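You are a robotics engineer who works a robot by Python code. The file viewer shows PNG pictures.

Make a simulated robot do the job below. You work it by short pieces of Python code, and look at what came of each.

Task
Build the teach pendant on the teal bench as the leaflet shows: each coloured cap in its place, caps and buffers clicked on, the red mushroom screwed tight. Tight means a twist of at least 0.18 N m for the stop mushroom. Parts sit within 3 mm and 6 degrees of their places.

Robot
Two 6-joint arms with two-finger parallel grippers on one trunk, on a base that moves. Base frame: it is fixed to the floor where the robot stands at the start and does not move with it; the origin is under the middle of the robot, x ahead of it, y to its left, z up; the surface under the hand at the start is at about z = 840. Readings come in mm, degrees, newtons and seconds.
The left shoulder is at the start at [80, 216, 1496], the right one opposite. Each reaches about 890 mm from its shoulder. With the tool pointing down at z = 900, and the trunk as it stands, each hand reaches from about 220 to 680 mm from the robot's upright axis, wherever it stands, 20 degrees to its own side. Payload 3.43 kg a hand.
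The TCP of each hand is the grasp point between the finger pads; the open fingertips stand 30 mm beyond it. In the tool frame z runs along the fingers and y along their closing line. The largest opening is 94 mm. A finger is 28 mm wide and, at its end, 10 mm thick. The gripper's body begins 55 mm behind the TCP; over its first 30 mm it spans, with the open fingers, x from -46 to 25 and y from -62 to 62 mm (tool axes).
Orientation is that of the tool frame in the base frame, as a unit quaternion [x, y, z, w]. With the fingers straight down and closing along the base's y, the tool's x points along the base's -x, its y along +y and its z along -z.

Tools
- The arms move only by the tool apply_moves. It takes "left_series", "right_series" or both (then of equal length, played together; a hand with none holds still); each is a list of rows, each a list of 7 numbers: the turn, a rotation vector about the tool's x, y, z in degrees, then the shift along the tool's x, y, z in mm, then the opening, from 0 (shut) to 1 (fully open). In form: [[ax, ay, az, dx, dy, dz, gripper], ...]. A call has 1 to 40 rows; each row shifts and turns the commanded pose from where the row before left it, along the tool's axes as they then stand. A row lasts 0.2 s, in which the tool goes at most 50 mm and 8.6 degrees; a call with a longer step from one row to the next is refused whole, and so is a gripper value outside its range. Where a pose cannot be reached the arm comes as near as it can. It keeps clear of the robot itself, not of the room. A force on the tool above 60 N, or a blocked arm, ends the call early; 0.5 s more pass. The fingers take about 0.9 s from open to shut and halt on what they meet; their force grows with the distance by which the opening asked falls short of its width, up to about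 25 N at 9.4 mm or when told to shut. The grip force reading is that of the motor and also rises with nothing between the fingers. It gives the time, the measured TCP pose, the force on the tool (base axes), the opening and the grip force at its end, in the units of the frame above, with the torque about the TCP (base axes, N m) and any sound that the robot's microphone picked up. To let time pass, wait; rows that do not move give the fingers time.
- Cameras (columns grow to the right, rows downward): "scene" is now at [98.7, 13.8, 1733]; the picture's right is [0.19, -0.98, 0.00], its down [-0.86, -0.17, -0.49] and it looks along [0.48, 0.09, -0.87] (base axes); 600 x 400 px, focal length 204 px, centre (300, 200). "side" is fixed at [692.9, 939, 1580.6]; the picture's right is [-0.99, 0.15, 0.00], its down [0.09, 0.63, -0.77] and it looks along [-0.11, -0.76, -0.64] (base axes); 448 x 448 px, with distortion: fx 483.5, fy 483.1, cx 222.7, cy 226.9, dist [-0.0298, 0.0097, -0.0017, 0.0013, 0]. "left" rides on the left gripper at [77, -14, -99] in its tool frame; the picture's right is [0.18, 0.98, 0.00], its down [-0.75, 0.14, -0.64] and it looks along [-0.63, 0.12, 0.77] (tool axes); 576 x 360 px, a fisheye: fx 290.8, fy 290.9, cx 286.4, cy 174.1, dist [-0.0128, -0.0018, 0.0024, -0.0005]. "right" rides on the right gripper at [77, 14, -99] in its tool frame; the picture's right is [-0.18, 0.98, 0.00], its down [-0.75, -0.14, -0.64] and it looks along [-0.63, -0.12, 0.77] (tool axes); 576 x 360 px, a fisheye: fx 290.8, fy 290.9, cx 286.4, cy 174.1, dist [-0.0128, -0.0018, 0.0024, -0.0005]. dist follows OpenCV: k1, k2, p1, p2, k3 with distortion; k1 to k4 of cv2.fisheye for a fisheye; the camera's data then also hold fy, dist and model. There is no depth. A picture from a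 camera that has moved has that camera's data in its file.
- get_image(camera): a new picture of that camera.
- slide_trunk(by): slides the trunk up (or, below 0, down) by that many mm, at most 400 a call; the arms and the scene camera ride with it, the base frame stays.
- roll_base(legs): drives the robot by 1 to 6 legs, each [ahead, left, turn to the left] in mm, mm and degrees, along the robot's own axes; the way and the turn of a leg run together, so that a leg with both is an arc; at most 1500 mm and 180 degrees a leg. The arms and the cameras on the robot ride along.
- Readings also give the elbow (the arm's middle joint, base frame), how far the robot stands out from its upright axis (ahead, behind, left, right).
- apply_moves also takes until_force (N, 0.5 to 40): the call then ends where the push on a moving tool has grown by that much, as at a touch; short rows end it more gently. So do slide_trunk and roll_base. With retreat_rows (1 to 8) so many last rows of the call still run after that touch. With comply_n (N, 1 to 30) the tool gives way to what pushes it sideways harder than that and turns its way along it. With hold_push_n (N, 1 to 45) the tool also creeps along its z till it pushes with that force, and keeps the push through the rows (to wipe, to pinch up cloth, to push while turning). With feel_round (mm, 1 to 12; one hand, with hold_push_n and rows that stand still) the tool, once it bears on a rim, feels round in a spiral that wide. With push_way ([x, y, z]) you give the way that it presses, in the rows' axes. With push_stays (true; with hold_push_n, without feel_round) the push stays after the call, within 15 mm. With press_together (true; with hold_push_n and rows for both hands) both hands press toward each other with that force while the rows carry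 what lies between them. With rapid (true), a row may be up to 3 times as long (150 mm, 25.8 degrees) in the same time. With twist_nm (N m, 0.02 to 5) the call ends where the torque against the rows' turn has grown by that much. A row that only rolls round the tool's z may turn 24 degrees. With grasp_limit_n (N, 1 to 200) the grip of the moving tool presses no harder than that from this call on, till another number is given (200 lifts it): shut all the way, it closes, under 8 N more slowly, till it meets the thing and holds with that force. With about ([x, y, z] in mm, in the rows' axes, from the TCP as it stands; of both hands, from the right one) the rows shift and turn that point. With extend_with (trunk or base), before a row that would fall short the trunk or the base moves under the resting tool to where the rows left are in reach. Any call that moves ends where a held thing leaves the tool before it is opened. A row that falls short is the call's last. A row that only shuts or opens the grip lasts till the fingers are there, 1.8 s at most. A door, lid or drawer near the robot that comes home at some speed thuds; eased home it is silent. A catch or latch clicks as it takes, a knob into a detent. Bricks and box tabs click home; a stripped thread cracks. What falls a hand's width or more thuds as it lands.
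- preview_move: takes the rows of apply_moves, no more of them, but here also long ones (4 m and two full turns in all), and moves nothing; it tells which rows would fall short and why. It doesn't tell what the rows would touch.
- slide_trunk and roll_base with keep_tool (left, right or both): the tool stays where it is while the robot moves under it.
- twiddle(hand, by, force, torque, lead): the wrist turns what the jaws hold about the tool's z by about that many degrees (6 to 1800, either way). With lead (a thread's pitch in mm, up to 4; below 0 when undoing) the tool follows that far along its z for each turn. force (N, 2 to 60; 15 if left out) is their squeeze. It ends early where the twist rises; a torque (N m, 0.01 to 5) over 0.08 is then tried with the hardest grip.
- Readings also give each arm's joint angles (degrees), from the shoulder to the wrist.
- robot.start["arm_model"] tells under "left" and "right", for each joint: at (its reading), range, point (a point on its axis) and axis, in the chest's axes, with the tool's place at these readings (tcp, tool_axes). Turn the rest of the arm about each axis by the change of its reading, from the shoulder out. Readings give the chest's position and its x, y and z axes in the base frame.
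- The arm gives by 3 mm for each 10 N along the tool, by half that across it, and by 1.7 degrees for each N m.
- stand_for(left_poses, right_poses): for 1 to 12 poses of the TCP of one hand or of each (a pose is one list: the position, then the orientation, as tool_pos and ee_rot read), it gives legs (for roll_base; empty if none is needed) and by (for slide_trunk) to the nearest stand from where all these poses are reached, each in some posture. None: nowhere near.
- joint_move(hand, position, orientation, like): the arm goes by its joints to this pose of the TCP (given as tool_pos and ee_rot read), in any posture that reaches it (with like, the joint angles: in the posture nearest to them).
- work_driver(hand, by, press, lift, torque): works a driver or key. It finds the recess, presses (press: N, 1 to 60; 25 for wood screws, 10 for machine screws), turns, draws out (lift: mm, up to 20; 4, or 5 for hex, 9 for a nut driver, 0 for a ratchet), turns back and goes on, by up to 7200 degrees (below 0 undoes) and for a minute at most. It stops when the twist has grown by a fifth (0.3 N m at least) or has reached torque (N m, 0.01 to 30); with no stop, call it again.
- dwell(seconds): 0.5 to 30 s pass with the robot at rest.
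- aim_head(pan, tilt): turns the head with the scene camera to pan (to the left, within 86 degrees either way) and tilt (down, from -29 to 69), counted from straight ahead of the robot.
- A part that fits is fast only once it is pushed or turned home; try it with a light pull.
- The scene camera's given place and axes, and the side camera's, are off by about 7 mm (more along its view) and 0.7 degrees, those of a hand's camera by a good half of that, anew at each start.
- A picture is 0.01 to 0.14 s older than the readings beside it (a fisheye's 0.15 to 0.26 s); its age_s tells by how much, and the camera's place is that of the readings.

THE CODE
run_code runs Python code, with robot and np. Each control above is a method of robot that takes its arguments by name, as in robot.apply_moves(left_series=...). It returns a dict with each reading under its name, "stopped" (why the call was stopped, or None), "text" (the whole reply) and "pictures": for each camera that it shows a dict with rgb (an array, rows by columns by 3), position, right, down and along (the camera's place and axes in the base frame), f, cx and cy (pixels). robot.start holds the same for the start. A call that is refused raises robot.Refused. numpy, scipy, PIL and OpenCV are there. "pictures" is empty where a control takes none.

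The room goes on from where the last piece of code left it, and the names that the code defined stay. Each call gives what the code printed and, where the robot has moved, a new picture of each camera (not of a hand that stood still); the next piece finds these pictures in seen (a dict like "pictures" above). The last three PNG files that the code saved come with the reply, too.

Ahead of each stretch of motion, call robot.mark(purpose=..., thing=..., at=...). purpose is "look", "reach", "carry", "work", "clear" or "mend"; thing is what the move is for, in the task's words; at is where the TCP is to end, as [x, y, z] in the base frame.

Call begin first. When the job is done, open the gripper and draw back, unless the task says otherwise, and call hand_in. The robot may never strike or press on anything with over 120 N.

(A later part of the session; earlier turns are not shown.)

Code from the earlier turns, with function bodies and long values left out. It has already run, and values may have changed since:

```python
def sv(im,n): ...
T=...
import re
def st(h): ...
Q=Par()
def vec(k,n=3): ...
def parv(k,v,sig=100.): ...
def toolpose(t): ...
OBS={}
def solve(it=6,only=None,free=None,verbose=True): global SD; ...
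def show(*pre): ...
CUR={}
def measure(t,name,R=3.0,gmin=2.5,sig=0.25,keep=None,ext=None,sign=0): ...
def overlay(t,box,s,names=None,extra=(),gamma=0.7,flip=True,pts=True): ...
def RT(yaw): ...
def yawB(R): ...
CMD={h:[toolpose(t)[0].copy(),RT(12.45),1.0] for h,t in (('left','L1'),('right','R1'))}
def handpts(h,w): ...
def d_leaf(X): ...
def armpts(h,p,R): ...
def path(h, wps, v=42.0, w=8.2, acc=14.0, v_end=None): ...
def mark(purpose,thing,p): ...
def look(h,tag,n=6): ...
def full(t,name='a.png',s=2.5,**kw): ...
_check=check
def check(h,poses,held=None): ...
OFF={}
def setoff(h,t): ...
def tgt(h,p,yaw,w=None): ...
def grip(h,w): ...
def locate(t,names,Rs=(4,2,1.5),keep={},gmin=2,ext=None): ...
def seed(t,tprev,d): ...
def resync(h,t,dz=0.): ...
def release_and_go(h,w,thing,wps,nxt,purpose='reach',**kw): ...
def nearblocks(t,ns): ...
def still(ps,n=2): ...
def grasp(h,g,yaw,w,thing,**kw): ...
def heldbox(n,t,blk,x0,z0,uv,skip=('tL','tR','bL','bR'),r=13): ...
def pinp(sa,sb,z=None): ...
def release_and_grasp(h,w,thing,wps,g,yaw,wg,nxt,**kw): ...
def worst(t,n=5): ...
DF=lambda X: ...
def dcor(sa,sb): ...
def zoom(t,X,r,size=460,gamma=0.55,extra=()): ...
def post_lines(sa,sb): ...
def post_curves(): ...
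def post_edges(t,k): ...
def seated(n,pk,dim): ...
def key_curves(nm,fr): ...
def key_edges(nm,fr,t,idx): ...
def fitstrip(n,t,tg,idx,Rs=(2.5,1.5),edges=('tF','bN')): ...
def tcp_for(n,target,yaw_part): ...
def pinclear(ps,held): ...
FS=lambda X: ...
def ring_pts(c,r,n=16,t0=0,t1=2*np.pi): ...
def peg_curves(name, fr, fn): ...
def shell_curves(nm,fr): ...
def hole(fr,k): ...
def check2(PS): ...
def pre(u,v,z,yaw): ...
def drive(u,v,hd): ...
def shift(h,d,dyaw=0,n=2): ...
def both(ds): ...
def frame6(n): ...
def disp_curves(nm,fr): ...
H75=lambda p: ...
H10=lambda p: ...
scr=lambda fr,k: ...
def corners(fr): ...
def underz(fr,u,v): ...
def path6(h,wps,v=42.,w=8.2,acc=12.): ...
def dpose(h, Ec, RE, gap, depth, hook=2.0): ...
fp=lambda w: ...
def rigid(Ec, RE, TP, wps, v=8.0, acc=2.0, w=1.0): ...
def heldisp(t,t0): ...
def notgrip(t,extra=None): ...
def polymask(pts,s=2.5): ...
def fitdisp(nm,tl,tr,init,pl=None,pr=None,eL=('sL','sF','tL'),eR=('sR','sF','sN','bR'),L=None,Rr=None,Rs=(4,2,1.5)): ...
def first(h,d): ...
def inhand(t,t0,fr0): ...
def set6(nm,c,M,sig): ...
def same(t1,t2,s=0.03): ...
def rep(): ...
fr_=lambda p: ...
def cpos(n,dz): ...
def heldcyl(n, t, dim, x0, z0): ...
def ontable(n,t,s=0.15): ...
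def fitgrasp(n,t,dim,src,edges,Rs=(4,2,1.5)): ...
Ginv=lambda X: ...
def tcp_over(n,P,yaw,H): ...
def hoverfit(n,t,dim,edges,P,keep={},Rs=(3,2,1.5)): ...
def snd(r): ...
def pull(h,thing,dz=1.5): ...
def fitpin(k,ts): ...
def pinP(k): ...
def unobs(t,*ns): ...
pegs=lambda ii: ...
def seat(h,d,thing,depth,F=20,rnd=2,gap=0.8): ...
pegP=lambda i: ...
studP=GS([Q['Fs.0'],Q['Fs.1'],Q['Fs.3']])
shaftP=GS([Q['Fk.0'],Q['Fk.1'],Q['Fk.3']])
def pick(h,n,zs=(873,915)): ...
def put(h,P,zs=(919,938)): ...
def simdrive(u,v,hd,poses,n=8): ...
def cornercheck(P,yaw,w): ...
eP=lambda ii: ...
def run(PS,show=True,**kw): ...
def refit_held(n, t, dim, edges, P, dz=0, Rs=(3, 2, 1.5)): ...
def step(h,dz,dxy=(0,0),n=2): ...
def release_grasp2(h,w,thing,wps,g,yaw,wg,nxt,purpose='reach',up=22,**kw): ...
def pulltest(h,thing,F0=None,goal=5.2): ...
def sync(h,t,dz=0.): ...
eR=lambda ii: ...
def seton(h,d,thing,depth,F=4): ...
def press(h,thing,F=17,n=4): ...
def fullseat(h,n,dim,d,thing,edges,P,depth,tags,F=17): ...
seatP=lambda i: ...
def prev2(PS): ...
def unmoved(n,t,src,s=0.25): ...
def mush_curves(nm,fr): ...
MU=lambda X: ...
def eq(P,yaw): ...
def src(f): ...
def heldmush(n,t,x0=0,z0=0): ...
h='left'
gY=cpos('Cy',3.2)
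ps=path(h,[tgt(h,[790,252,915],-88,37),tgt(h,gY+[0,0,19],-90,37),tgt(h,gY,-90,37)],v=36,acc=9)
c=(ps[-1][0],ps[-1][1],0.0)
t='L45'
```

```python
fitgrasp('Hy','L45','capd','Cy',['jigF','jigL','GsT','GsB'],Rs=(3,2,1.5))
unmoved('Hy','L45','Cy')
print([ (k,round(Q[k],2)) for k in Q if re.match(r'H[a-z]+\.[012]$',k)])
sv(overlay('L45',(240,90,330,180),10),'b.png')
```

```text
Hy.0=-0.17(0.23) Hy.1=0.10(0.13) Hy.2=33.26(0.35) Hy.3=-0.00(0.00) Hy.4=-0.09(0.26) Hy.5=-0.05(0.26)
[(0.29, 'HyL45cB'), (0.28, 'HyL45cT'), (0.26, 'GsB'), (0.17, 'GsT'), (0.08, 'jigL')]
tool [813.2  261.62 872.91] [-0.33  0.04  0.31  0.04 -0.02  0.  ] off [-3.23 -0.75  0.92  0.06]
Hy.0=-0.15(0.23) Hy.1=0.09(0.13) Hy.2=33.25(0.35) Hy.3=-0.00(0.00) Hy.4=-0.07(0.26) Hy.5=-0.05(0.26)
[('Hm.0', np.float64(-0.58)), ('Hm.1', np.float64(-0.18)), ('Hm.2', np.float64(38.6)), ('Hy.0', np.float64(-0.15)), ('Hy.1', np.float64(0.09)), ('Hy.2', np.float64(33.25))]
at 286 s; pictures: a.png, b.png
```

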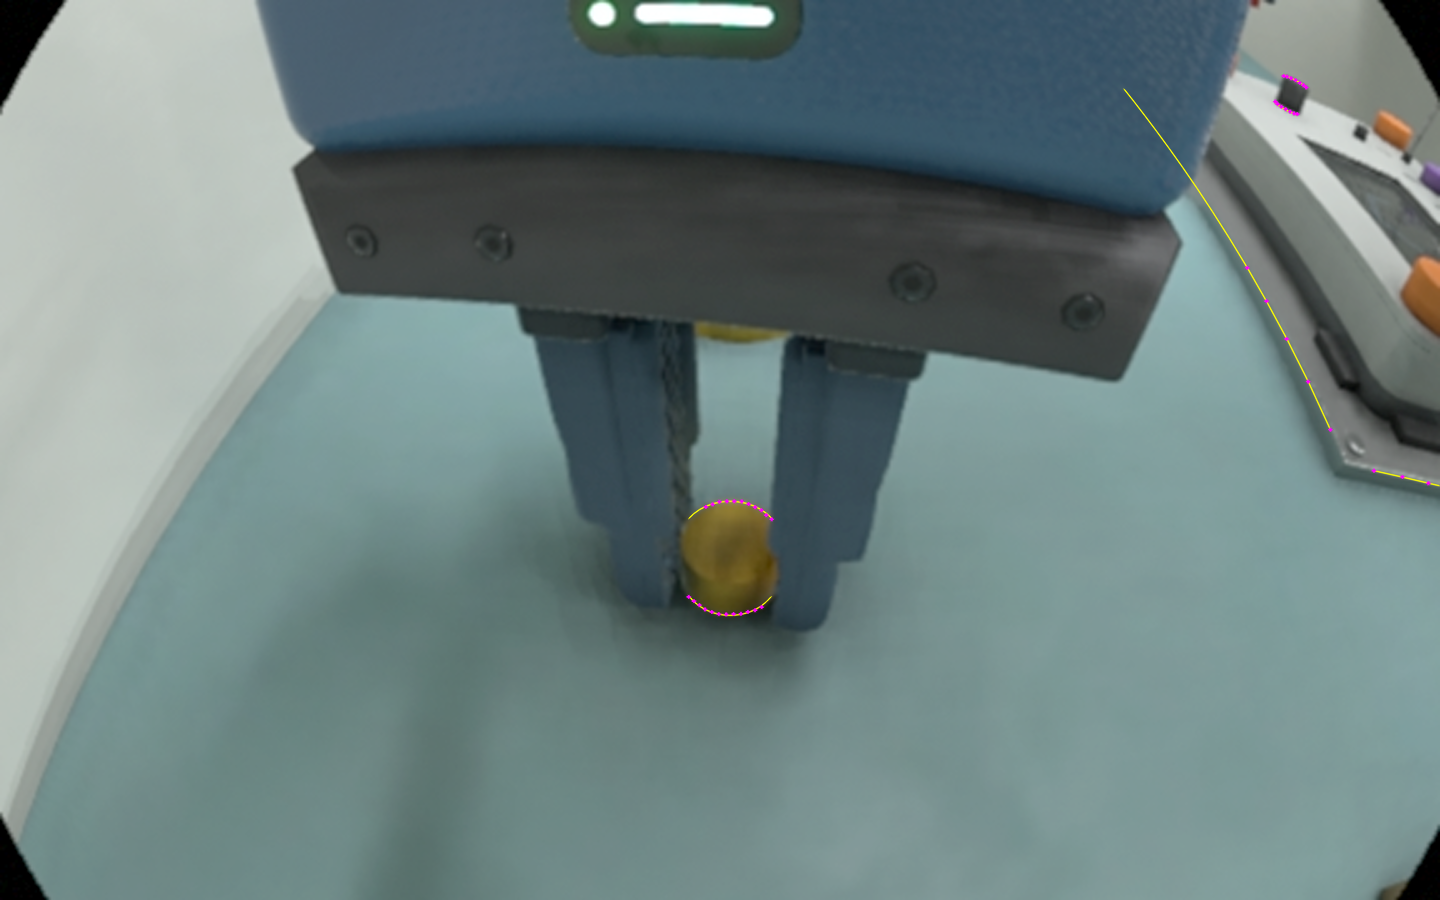

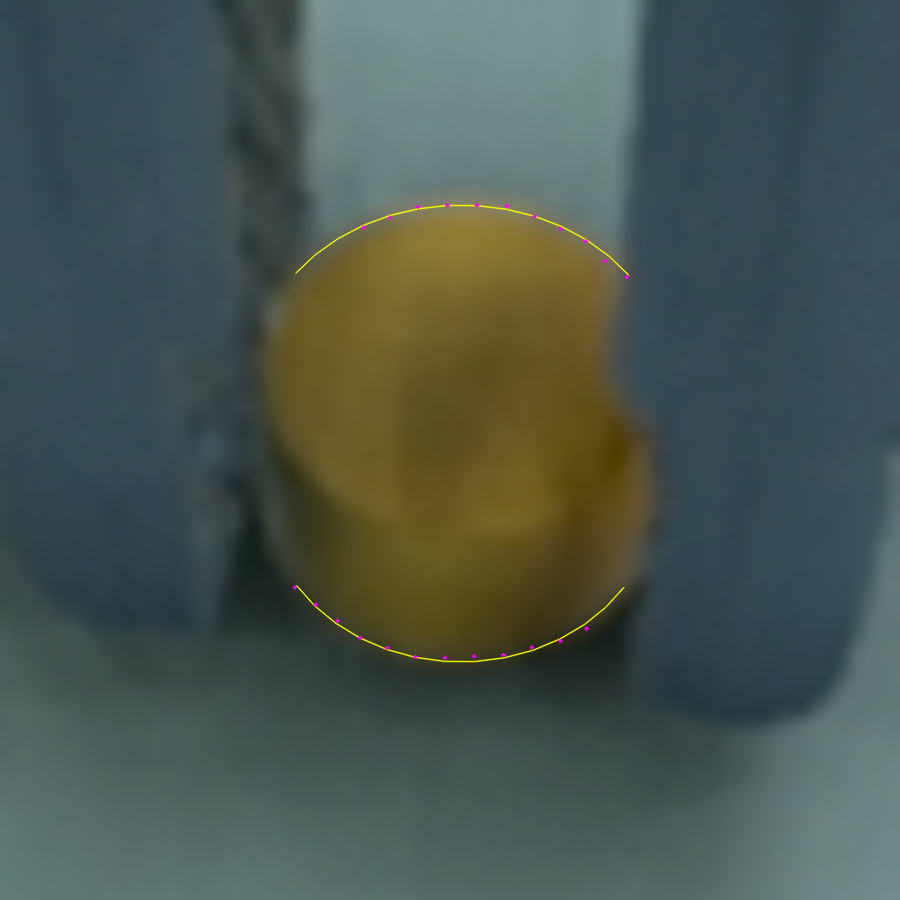

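```python
h='left'; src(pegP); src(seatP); print(pegP(5)(),seatP(5)(),pegP(4)(),[ (k,pinP(k)().round(1)) for k in ('NR','FR','FL','NL')])
OFF[h]=np.array([0.,0,0.8,0])
T=tcp_over('Hy',pegP(5)(),-90,4.5); print(T)
ps=path(h,[tgt(h,[812,260,900],-90),tgt(h,[770,235,944],-90),tgt(h,[600,90,950],-90),tgt(h,[470,-25,948],-90),tgt(h,T+[0,0,9],-90),tgt(h,T,-90)],v=44,acc=11)
ck=check(h,ps); print(len(ps),ck,[np.r_[p,yawB(R)].round(0).tolist() for p,R,g in ps]); tx=prev2({h:ps}); print(tx[:300])
```

```text
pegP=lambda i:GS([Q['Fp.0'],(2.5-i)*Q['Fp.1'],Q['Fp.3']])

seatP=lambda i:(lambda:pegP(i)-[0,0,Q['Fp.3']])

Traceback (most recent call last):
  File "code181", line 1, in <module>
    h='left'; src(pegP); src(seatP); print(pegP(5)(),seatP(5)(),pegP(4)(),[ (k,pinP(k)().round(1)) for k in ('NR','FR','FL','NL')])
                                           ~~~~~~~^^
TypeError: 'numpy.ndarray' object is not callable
at 286 s; pictures: none, as the robot has not moved
```

```python
h='left'; print(pegP(5),seatP(5)(),pegP(4),[ (k,pinP(k)().round(1)) for k in ('NR','FR','FL','NL')], studP, shaftP)
OFF[h]=np.array([0.,0,0.8,0])
T=tcp_over('Hy',pegP(5),-90,4.5); print(T)
ps=path(h,[tgt(h,[812,260,900],-90),tgt(h,[770,235,944],-90),tgt(h,[600,90,950],-90),tgt(h,[470,-25,948],-90),tgt(h,T+[0,0,9],-90),tgt(h,T,-90)],v=44,acc=11)
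ck=check(h,ps); print(len(ps),ck,[np.r_[p,yawB(R)].round(0).tolist() for p,R,g in ps]); tx=prev2({h:ps}); print(tx[:300])
```

```text
[441.76988987 -48.25954523 891.54605065] [441.76988987 -48.25954523 885.59804016] [441.69470114 -14.22874561 891.59068156] [('NR', array([430.8, -84.7, 892.7])), ('FR', array([584.6, -84.5, 892.7])), ('FL', array([584.6, 159.3, 892.9])), ('NL', array([431. , 159.5, 892.9]))] [544.48932583 -51.03610684 902.77651995] [484.88548757 -51.49640364 894.16212025]
[441.67567702 -48.10471146 929.29164147]
16 {'leaf': 58, 'wallR': 416, 'wallF': 107, 'other': 103, 'tipz': 852, 'arm': 25} [[816.0, 262.0, 882.0, -90.0], [811.0, 259.0, 902.0, -90.0], [795.0, 250.0, 927.0, -90.0], [763.0, 231.0, 944.0, -90.0], [730.0, 205.0, 946.0, -90.0], [699.0, 178.0, 948.0, -90.0], [668.0, 151.0, 948.0, -90.0], [637.0, 123.0, 949.0, -90.0], [606.0, 95.0, 949.0, -90.0], [574.0, 67.0, 949.0, -90.0], [543.0, 40.0, 949.0, -90.0], [512.0, 12.0, 948.0, -90.0], [481.0, -16.0, 948.0, -90.0], [457.0, -36.0, 946.0, -90.0], [442.0, -48.0, 939.0, -90.0], [442.0, -48.0, 928.0, -90.0]]
every row is in reach
at 286 s; pictures: scene, side
```

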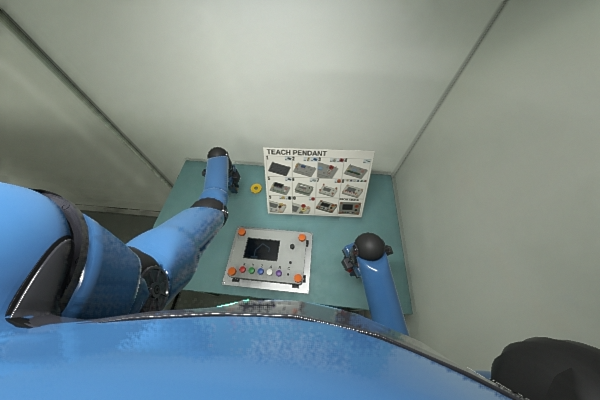

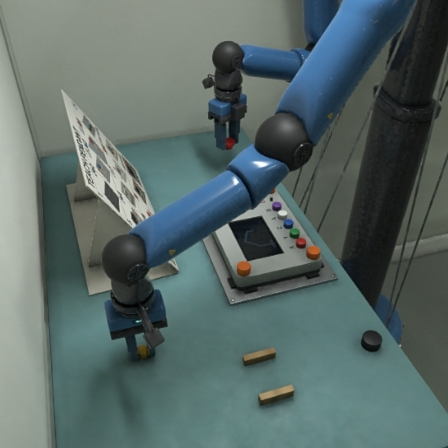

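```python
mark('carry','yellow cap',T); r=run({h:still(ps,1)})
look('left','L46'); t='L46'
sv(overlay(t,(0,0,576,360),2.5,names=['jigN','jigR','GoN','GoR','GbN','GbR','GwN','GwR','GkT','GkB','GsT','GsB','c4cT','c4cB','c3cT','c3cB','Gp5T','Gp5B','bNRcT','bNRcB']),'a.png')
```

```text
stopped: None | t 289.4
left uvz [440.2 -47.5 927.2] yaw -89.77 zax [0.01 0.16] F [ 0.1 -0.6  0.2] T [ 0.    0.01 -0.01] w 21.0 gf 25.3 q [-38.9, -25.2, 0.0, 126.5, -0.1, -101.5, -45.2]
at 289 s; pictures: scene, left, side, a.png
```

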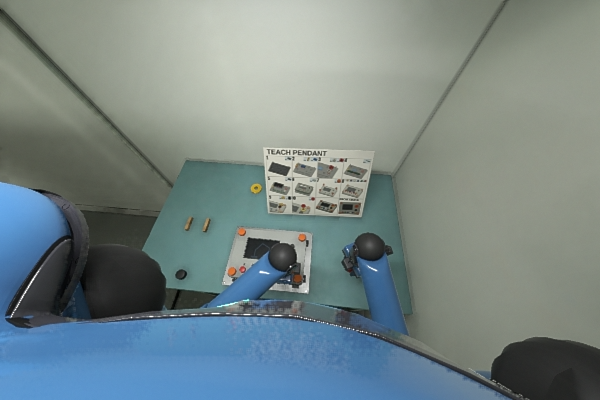

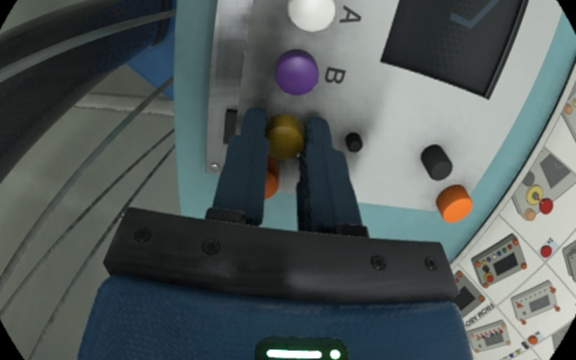

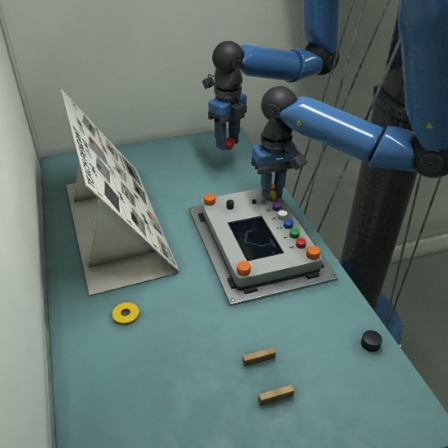

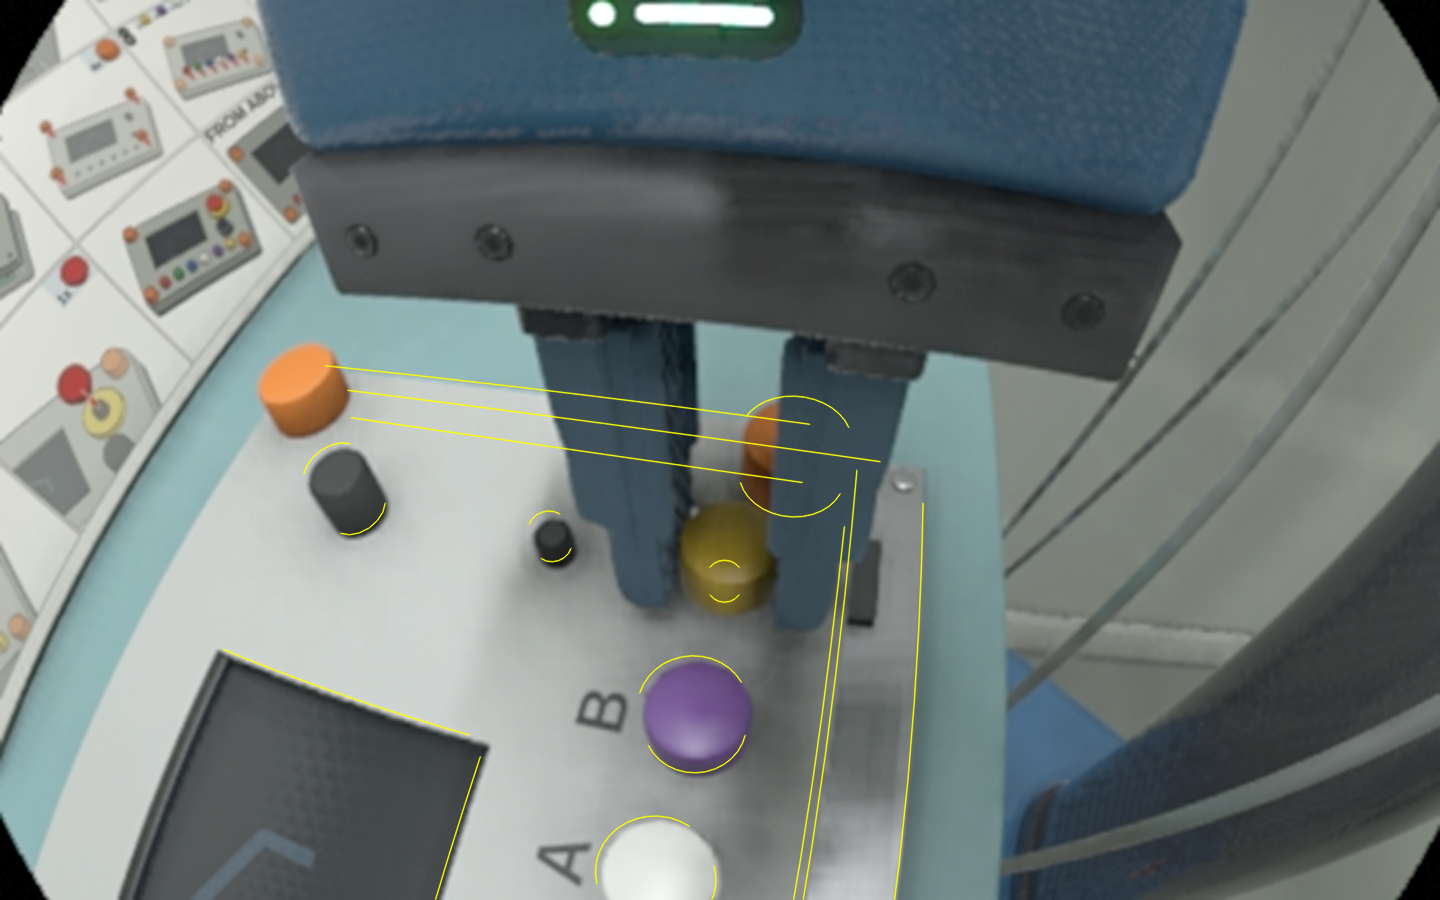

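```python
E5=['GwN','GwR','GwF','GkT','GkB','GsT','GsB','c4cT','c4cB','jigN']
d=hoverfit('Hy','L46','capd',E5,lambda:pegP(5),Rs=(4,2.5,1.5))
```

```text
[(0.79, 'GkT'), (0.58, 'GsB'), (0.42, 'GkB'), (0.36, 'HyL46cT'), (0.35, 'c4cT')]
in hand [-0.18  0.04 33.24] was [-0.15  0.09 33.25] | view [ 0.77 -0.44  1.9  -0.04  0.09 -0.  ]
offset [-0.83  0.56  5.03] tilt [ 0.18 -0.1 ] off [-0.71  0.5   1.33  0.21]
at 289 s; pictures: a.png
```

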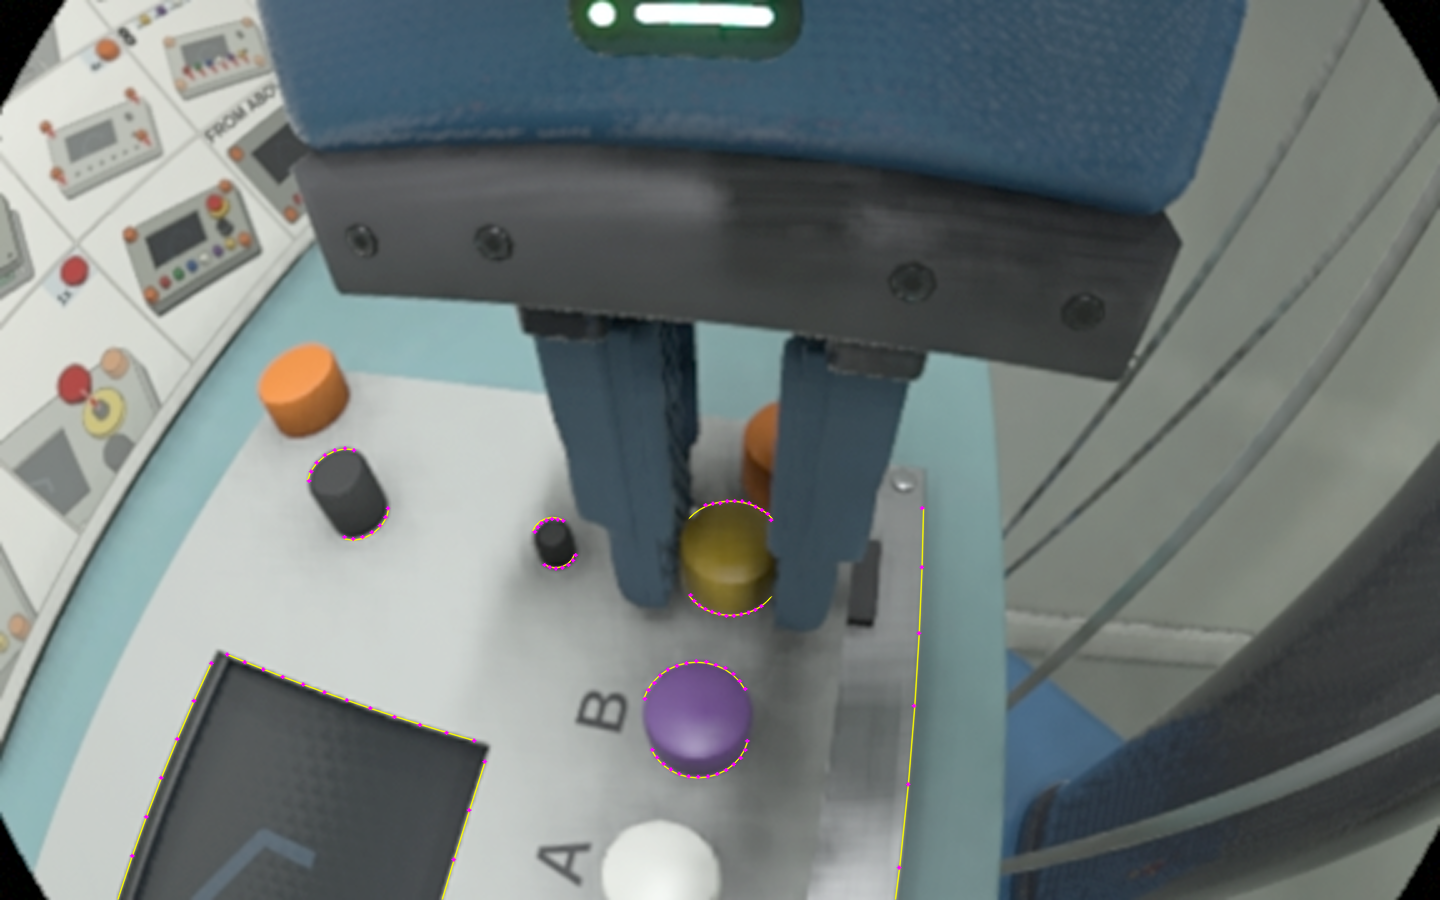

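```python
ok=fullseat('left','Hy','capd',d,'yellow cap',E5,seatP(5),Q['Fp.3'],('L47','L48'),F=17); print(ok); st('left')
```

```text
stopped: stopped in row 7 (left hand): the force on the tool changed by as much as was asked; the commanded pose now lies on the row's line, as far along as the tool got | t 291.4
left uvz [440.5 -49.5 918.9] yaw -89.77 zax [0.01 0.16] F [-0.5  0.4  1.6] T [ 0.02 -0.   -0.03] w 21.0 gf 24.9 q [-39.2, -24.9, 0.0, 124.8, -0.1, -100.0, -44.9]
stopped at commanded 6.0 past the rim
[(0.68, 'GsB'), (0.68, 'GkT'), (0.42, 'c4cB'), (0.41, 'GkB'), (0.39, 'c4cT')]
in hand [-0.18  0.03 33.22] was [-0.18  0.04 33.24] | view [ 1.16  0.74  1.36 -0.03  0.1  -0.05]
offset [-0.04 -0.35  1.72] tilt [ 0.19 -0.06] off [1.3  0.98 1.64 0.18]
stopped: None | t 292.5
left uvz [440.8 -48.4 916.5] yaw -89.84 zax [0.11 0.4 ] F [-0.9  4.4 14.7] T [0.12 0.03 0.01] w 21.3 gf 24.9 q [-39.4, -24.8, 0.0, 124.2, -0.3, -99.6, -44.7]
{'left_mean force': [-1.1, 3.47, 12.18], 'right_mean force': [0.13, 0.08, -0.26], 'heard': 'snap'}
step 6.862068965517241 F [-0.8  0.4 -4.7] mean [-0.5  0.4 -4.5] None None
holds: True
[(0.76, 'GkT'), (0.57, 'GsB'), (0.43, 'GkB'), (0.36, 'c4cT'), (0.29, 'c4cB')]
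in hand [ 0.07  0.01 31.91] was [-0.18  0.03 33.22] | view [ 0.79  0.44  1.19 -0.05  0.09 -0.02]
offset [-0.28  0.09  0.67] tilt [ 0.23 -0.02] off [ 0.93 -0.45 -5.19  0.14]
True
left uvz [441.  -48.4 916.7] yaw -89.84 zax [-0.06  0.25] F [-0.8  0.4 -4.7] T [-0.01 -0.02  0.01] w 21.0 gf 24.9 q [-39.2, -25.0, 0.0, 124.4, -0.1, -99.6, -44.8]
at 293 s; pictures: scene, left, side, a.png
```

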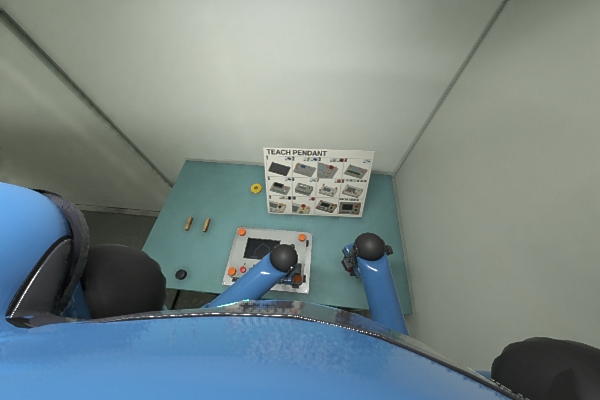

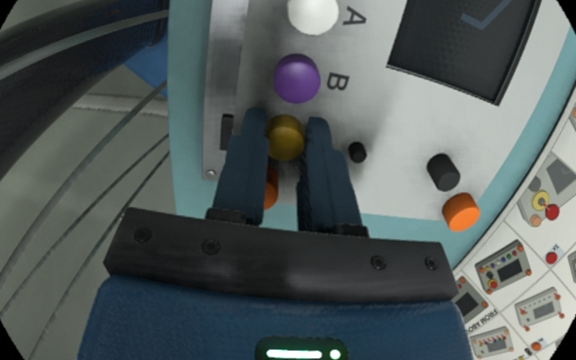

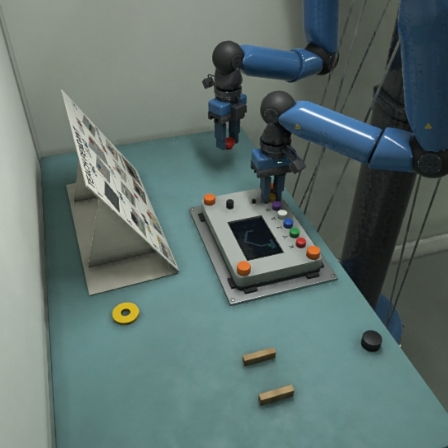

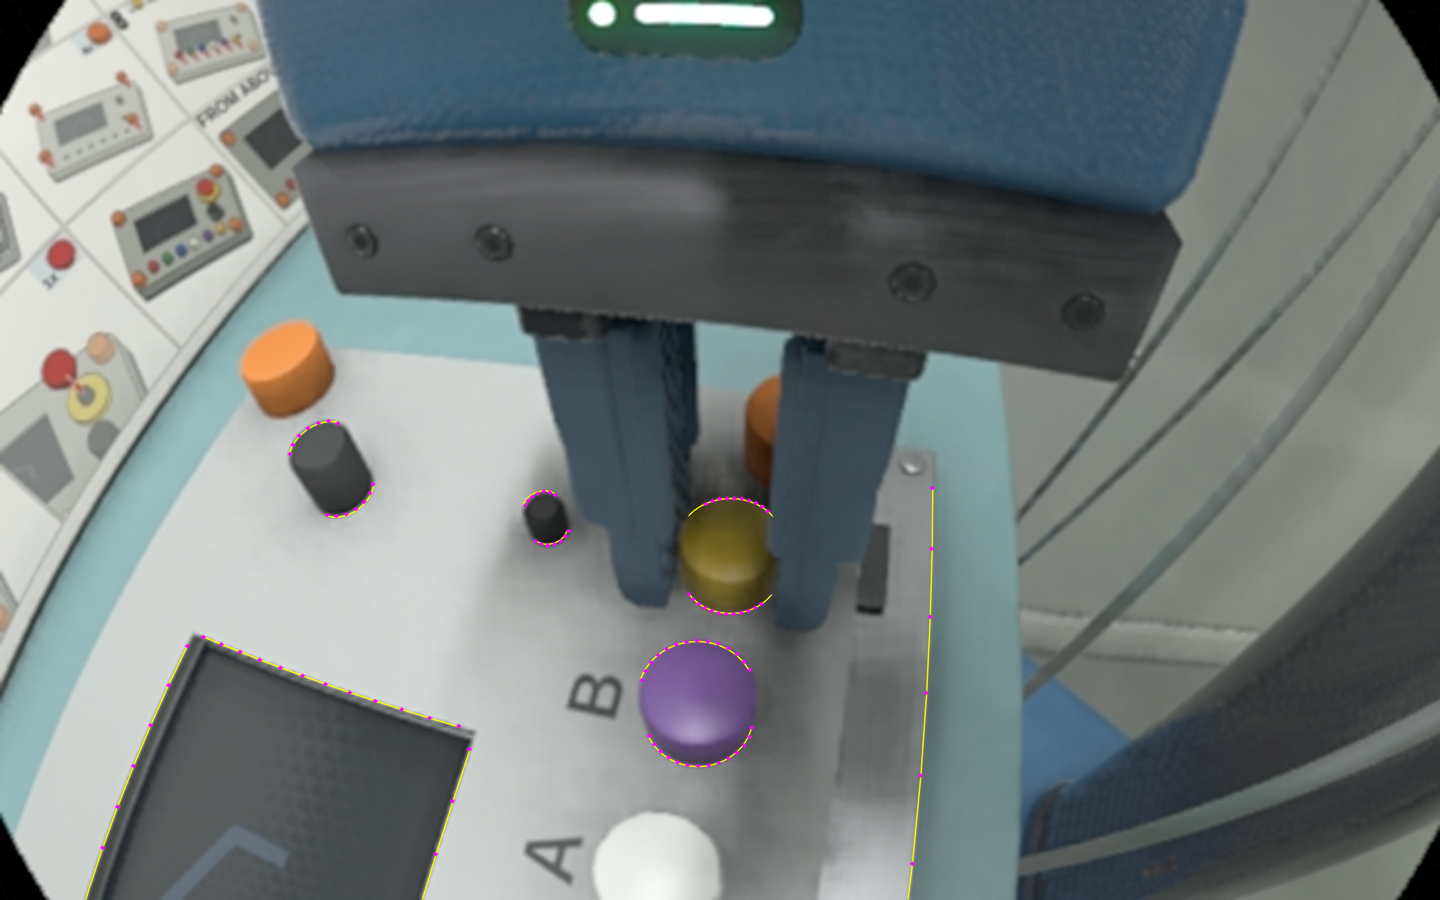

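```python
h='left'; resync(h,'L48',1.8)
if 'rgi.0' not in Q: parv('rgi',[10.0],[2.0])
def ring_curves(nm,fr):
    def arc(top,far,span):
        def f(cp):
            o=fr([0,0,0]); a=fr([1,0,0])-o; b=fr([0,1,0])-o; r=Q['rgi.0']; hh=Q['rgd.1']; t0=np.arctan2((cp-o)@b,(cp-o)@a)+(np.pi if far else 0)
            t=t0+np.radians(np.linspace(-span,span,12)); return fr(np.stack([r*np.cos(t),r*np.sin(t),np.full(12,hh if top else 0)],-1))
        return f
    CUR[nm+'iN']=arc(True,False,60); CUR[nm+'iF']=arc(True,True,60); CUR[nm+'iB']=arc(False,True,40)
ring_curves('Rg',lambda X:np.asarray(X,float)+cpos('Rg',-30))
sv(overlay('L44',(350,155,425,225),13,names=['RgcT','RgcB','RgcI','RgiN','RgiF','RgiB'],pts=False),'a.png')
sv(overlay('L44',(350,155,425,225),13,names=[],pts=False),'b.png')
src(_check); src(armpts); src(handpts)
gR=cpos('Rg',2.4); OFF[h]=np.array([-3.5,-1.3,-0.4,0])
g0=CMD[h][2]; CMD[h][2]=33/94; p0=CMD[h][0]
ps=path(h,[(p0[0],p0[1],p0[2]+14,-90,33),(p0[0]+20,p0[1]+22,948,-90,40),(600,125,950,-90,66),(740,178,938,-90,66),tgt(h,gR+[-6,3,30],-90,66),tgt(h,gR+[0,0,16],-90,66)],v=44,acc=11); CMD[h][2]=g0
print(len(ps),check(h,ps),[np.r_[p,yawB(R)].round(0).tolist() for p,R,g in ps])
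print('arm-leaf',[round(float(d_leaf(armpts(h,p,R)).min())) for p,R,g in ps+[(gR,RT(-90),0.7)]], check(h,[(gR,RT(-90),0.7)]))
```

```text
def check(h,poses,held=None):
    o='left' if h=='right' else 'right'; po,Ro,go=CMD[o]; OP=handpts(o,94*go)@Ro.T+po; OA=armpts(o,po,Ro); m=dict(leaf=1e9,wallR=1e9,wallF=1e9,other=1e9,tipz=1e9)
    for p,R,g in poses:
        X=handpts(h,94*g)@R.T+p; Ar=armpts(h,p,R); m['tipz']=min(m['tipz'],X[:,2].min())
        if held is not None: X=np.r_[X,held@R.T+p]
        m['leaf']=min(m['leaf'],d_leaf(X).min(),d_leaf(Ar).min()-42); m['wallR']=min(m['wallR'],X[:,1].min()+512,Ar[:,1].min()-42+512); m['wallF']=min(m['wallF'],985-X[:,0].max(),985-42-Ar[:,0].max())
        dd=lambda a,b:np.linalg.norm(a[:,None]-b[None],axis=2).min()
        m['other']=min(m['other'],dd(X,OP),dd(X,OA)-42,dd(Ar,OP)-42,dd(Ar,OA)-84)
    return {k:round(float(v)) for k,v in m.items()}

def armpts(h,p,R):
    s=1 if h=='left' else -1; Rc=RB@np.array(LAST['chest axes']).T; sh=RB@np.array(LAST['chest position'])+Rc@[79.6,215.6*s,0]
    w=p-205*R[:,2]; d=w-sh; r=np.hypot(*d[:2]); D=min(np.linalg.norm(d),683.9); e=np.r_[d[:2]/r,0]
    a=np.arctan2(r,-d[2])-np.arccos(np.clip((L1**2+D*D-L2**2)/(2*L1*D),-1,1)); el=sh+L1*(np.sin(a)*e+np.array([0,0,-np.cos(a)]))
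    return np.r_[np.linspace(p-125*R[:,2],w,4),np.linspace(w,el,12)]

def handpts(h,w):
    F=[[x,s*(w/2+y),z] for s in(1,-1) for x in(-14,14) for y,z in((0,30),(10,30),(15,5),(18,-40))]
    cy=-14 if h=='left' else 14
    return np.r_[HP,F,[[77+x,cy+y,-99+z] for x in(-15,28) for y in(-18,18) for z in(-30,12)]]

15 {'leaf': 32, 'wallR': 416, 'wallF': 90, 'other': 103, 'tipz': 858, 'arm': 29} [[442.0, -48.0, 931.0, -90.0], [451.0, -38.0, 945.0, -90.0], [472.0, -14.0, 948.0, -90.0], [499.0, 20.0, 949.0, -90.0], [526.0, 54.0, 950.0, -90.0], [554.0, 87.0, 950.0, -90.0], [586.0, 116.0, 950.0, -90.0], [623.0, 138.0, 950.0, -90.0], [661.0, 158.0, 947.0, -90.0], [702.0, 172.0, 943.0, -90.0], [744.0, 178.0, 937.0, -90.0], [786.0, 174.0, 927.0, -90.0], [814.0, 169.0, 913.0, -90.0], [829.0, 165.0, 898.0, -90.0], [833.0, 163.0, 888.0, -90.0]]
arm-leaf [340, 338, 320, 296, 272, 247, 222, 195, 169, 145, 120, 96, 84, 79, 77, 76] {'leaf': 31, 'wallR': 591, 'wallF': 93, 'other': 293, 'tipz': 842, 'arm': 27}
at 293 s; pictures: a.png, b.png
```

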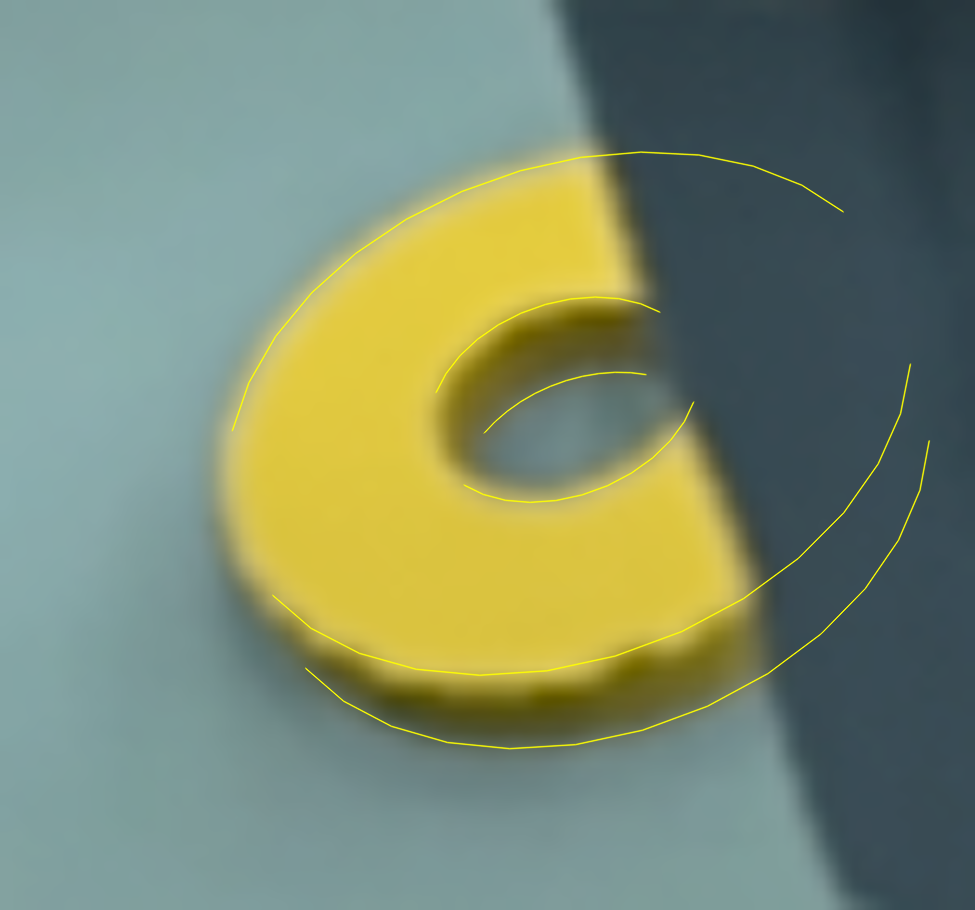

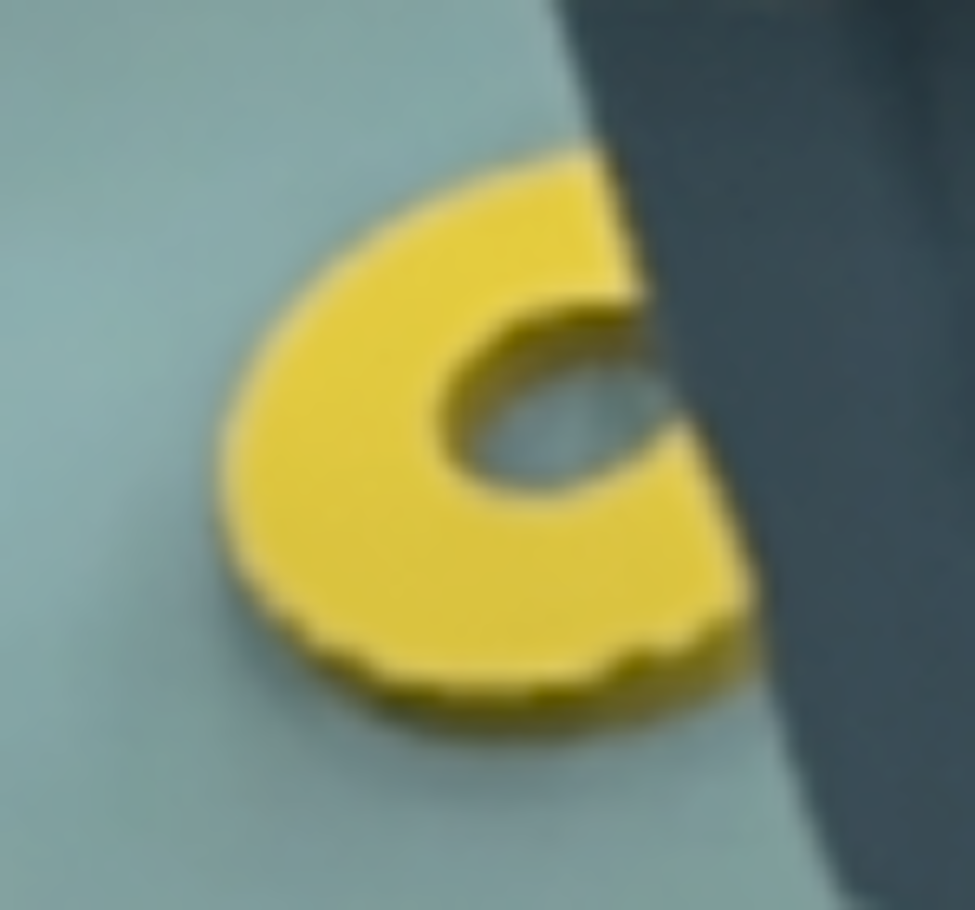

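```python
tx=prev2({h:[grip(h,33)]+ps}); assert 'short' not in tx, tx
mark('clear','yellow cap',CMD[h][0]); r=run({h:[grip(h,33)]},show=False); print(r.get('heard'))
mark('reach','yellow ring',gR); r=run({h:ps})
look('left','L49'); t='L49'
sv(overlay(t,(0,0,576,360),2.5,names=['jigF','jigL','GsT','GsB','RgcT','RgcB','RgiN','RgiF','bFLcT','bFLcB']),'a.png')
```

```text
None
stopped: None | t 297.9
left uvz [835.4 162.7 887.8] yaw -89.85 zax [-0.05  0.41] F [0.1 0.2 0.2] T [0.01 0.01 0.02] w 65.9 gf 0.0 q [13.2, 33.1, 0.0, 50.1, -0.4, -83.2, -97.2]
at 298 s; pictures: scene, left, side, a.png
```

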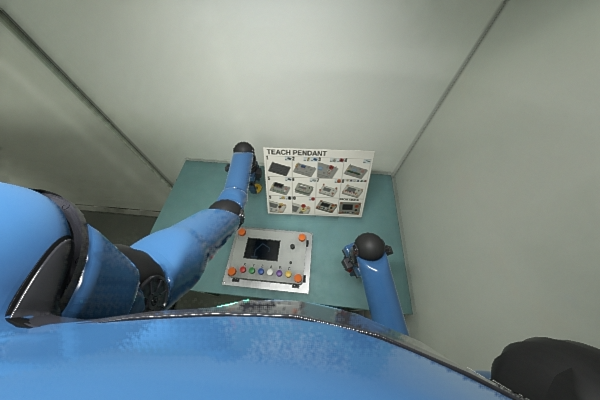

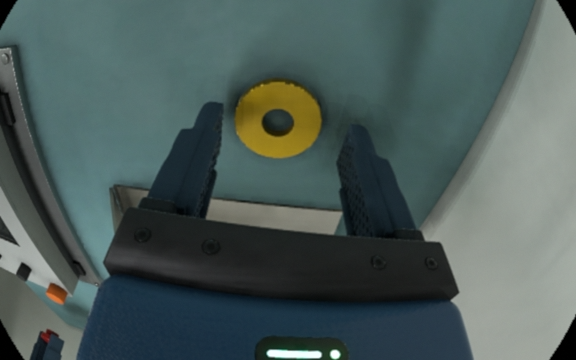

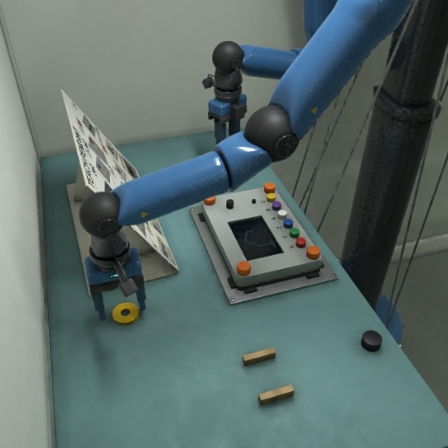

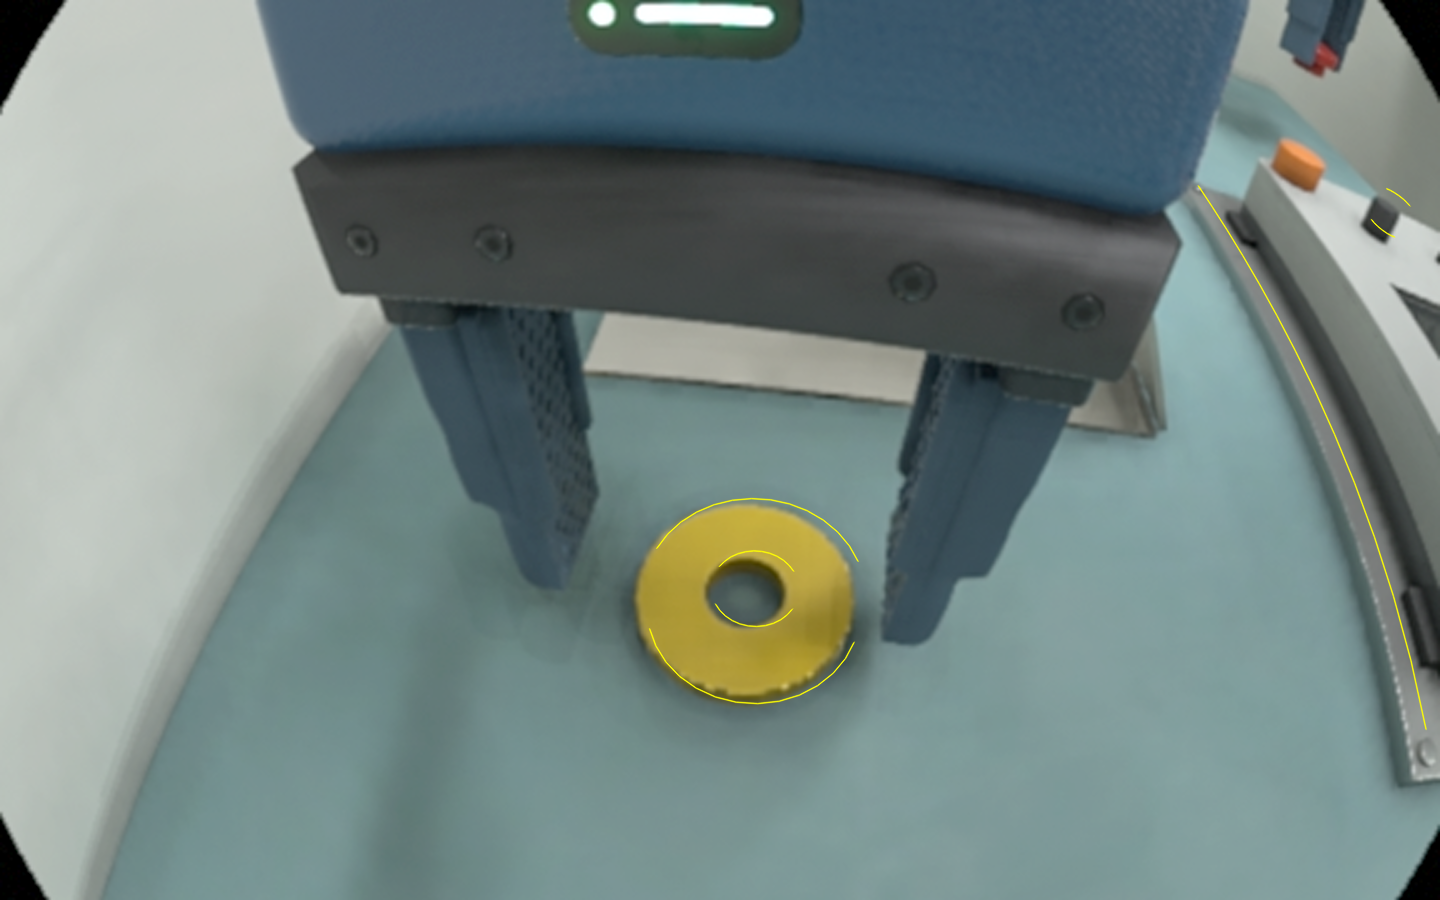

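```python
t='L49'
Q['dL49.0']=-2.0; Q['dL49.2']=2.0
locate(t,['jigF','GsT','GsB','RgcT','RgcB','bFRcT','bFRcB'],Rs=(5,3,2)); print(vec('d'+t,6).round(2))
for Rr in (2.5,1.5):
    for e in ('cT','cB','cI','iN','iF','iB'):
        measure(t,'Rg'+e,Rr); 
    for e in ('cI','iN','iF','iB'): measure('L44','Rg'+e,Rr)
    solve(6,only=lambda k:k[0] in (t,'L44') or k[1].startswith('Rg'),free=lambda p:p.startswith(('d'+t+'.','dL44.','Rg.','rgd.','rgi.')),verbose=False)
    show('Rg','rgd','rgi'); worst(t,12)
print(vec('d'+t,6).round(2),toolpose(t)[0].round(2),setoff('left',t).round(2))
sv(overlay(t,(220,65,340,175),9),'a.png'); full(t,'b.png')
```

```text
[-2.11  1.22  4.63 -0.14  0.21 -0.03]
Rg.0=829.85(0.10) Rg.1=161.40(0.08)
rgd.0=25.83(0.07) rgd.1=7.35(0.11)
rgi.0=9.47(0.05)
[(1.02, 'jigF'), (0.84, 'RgcB'), (0.62, 'RgcI'), (0.57, 'GsT'), (0.4, 'bFRcT'), (0.27, 'RgiB'), (0.26, 'RgcT'), (0.16, 'GsB'), (0.13, 'bFRcB'), (0.12, 'RgiN'), (0.07, 'RgiF')]
Rg.0=829.84(0.10) Rg.1=161.40(0.08)
rgd.0=25.83(0.07) rgd.1=7.36(0.11)
rgi.0=9.47(0.05)
[(1.03, 'jigF'), (0.62, 'RgcI'), (0.57, 'GsT'), (0.4, 'bFRcT'), (0.27, 'RgiB'), (0.26, 'RgcT'), (0.23, 'RgcB'), (0.16, 'GsB'), (0.13, 'bFRcB'), (0.12, 'RgiN'), (0.05, 'RgiF')]
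[-1.94  1.39  5.03 -0.11  0.17 -0.03] [833.15 164.24 893.  ] [0.14 1.3  4.52 0.15]
at 298 s; pictures: a.png, b.png
```

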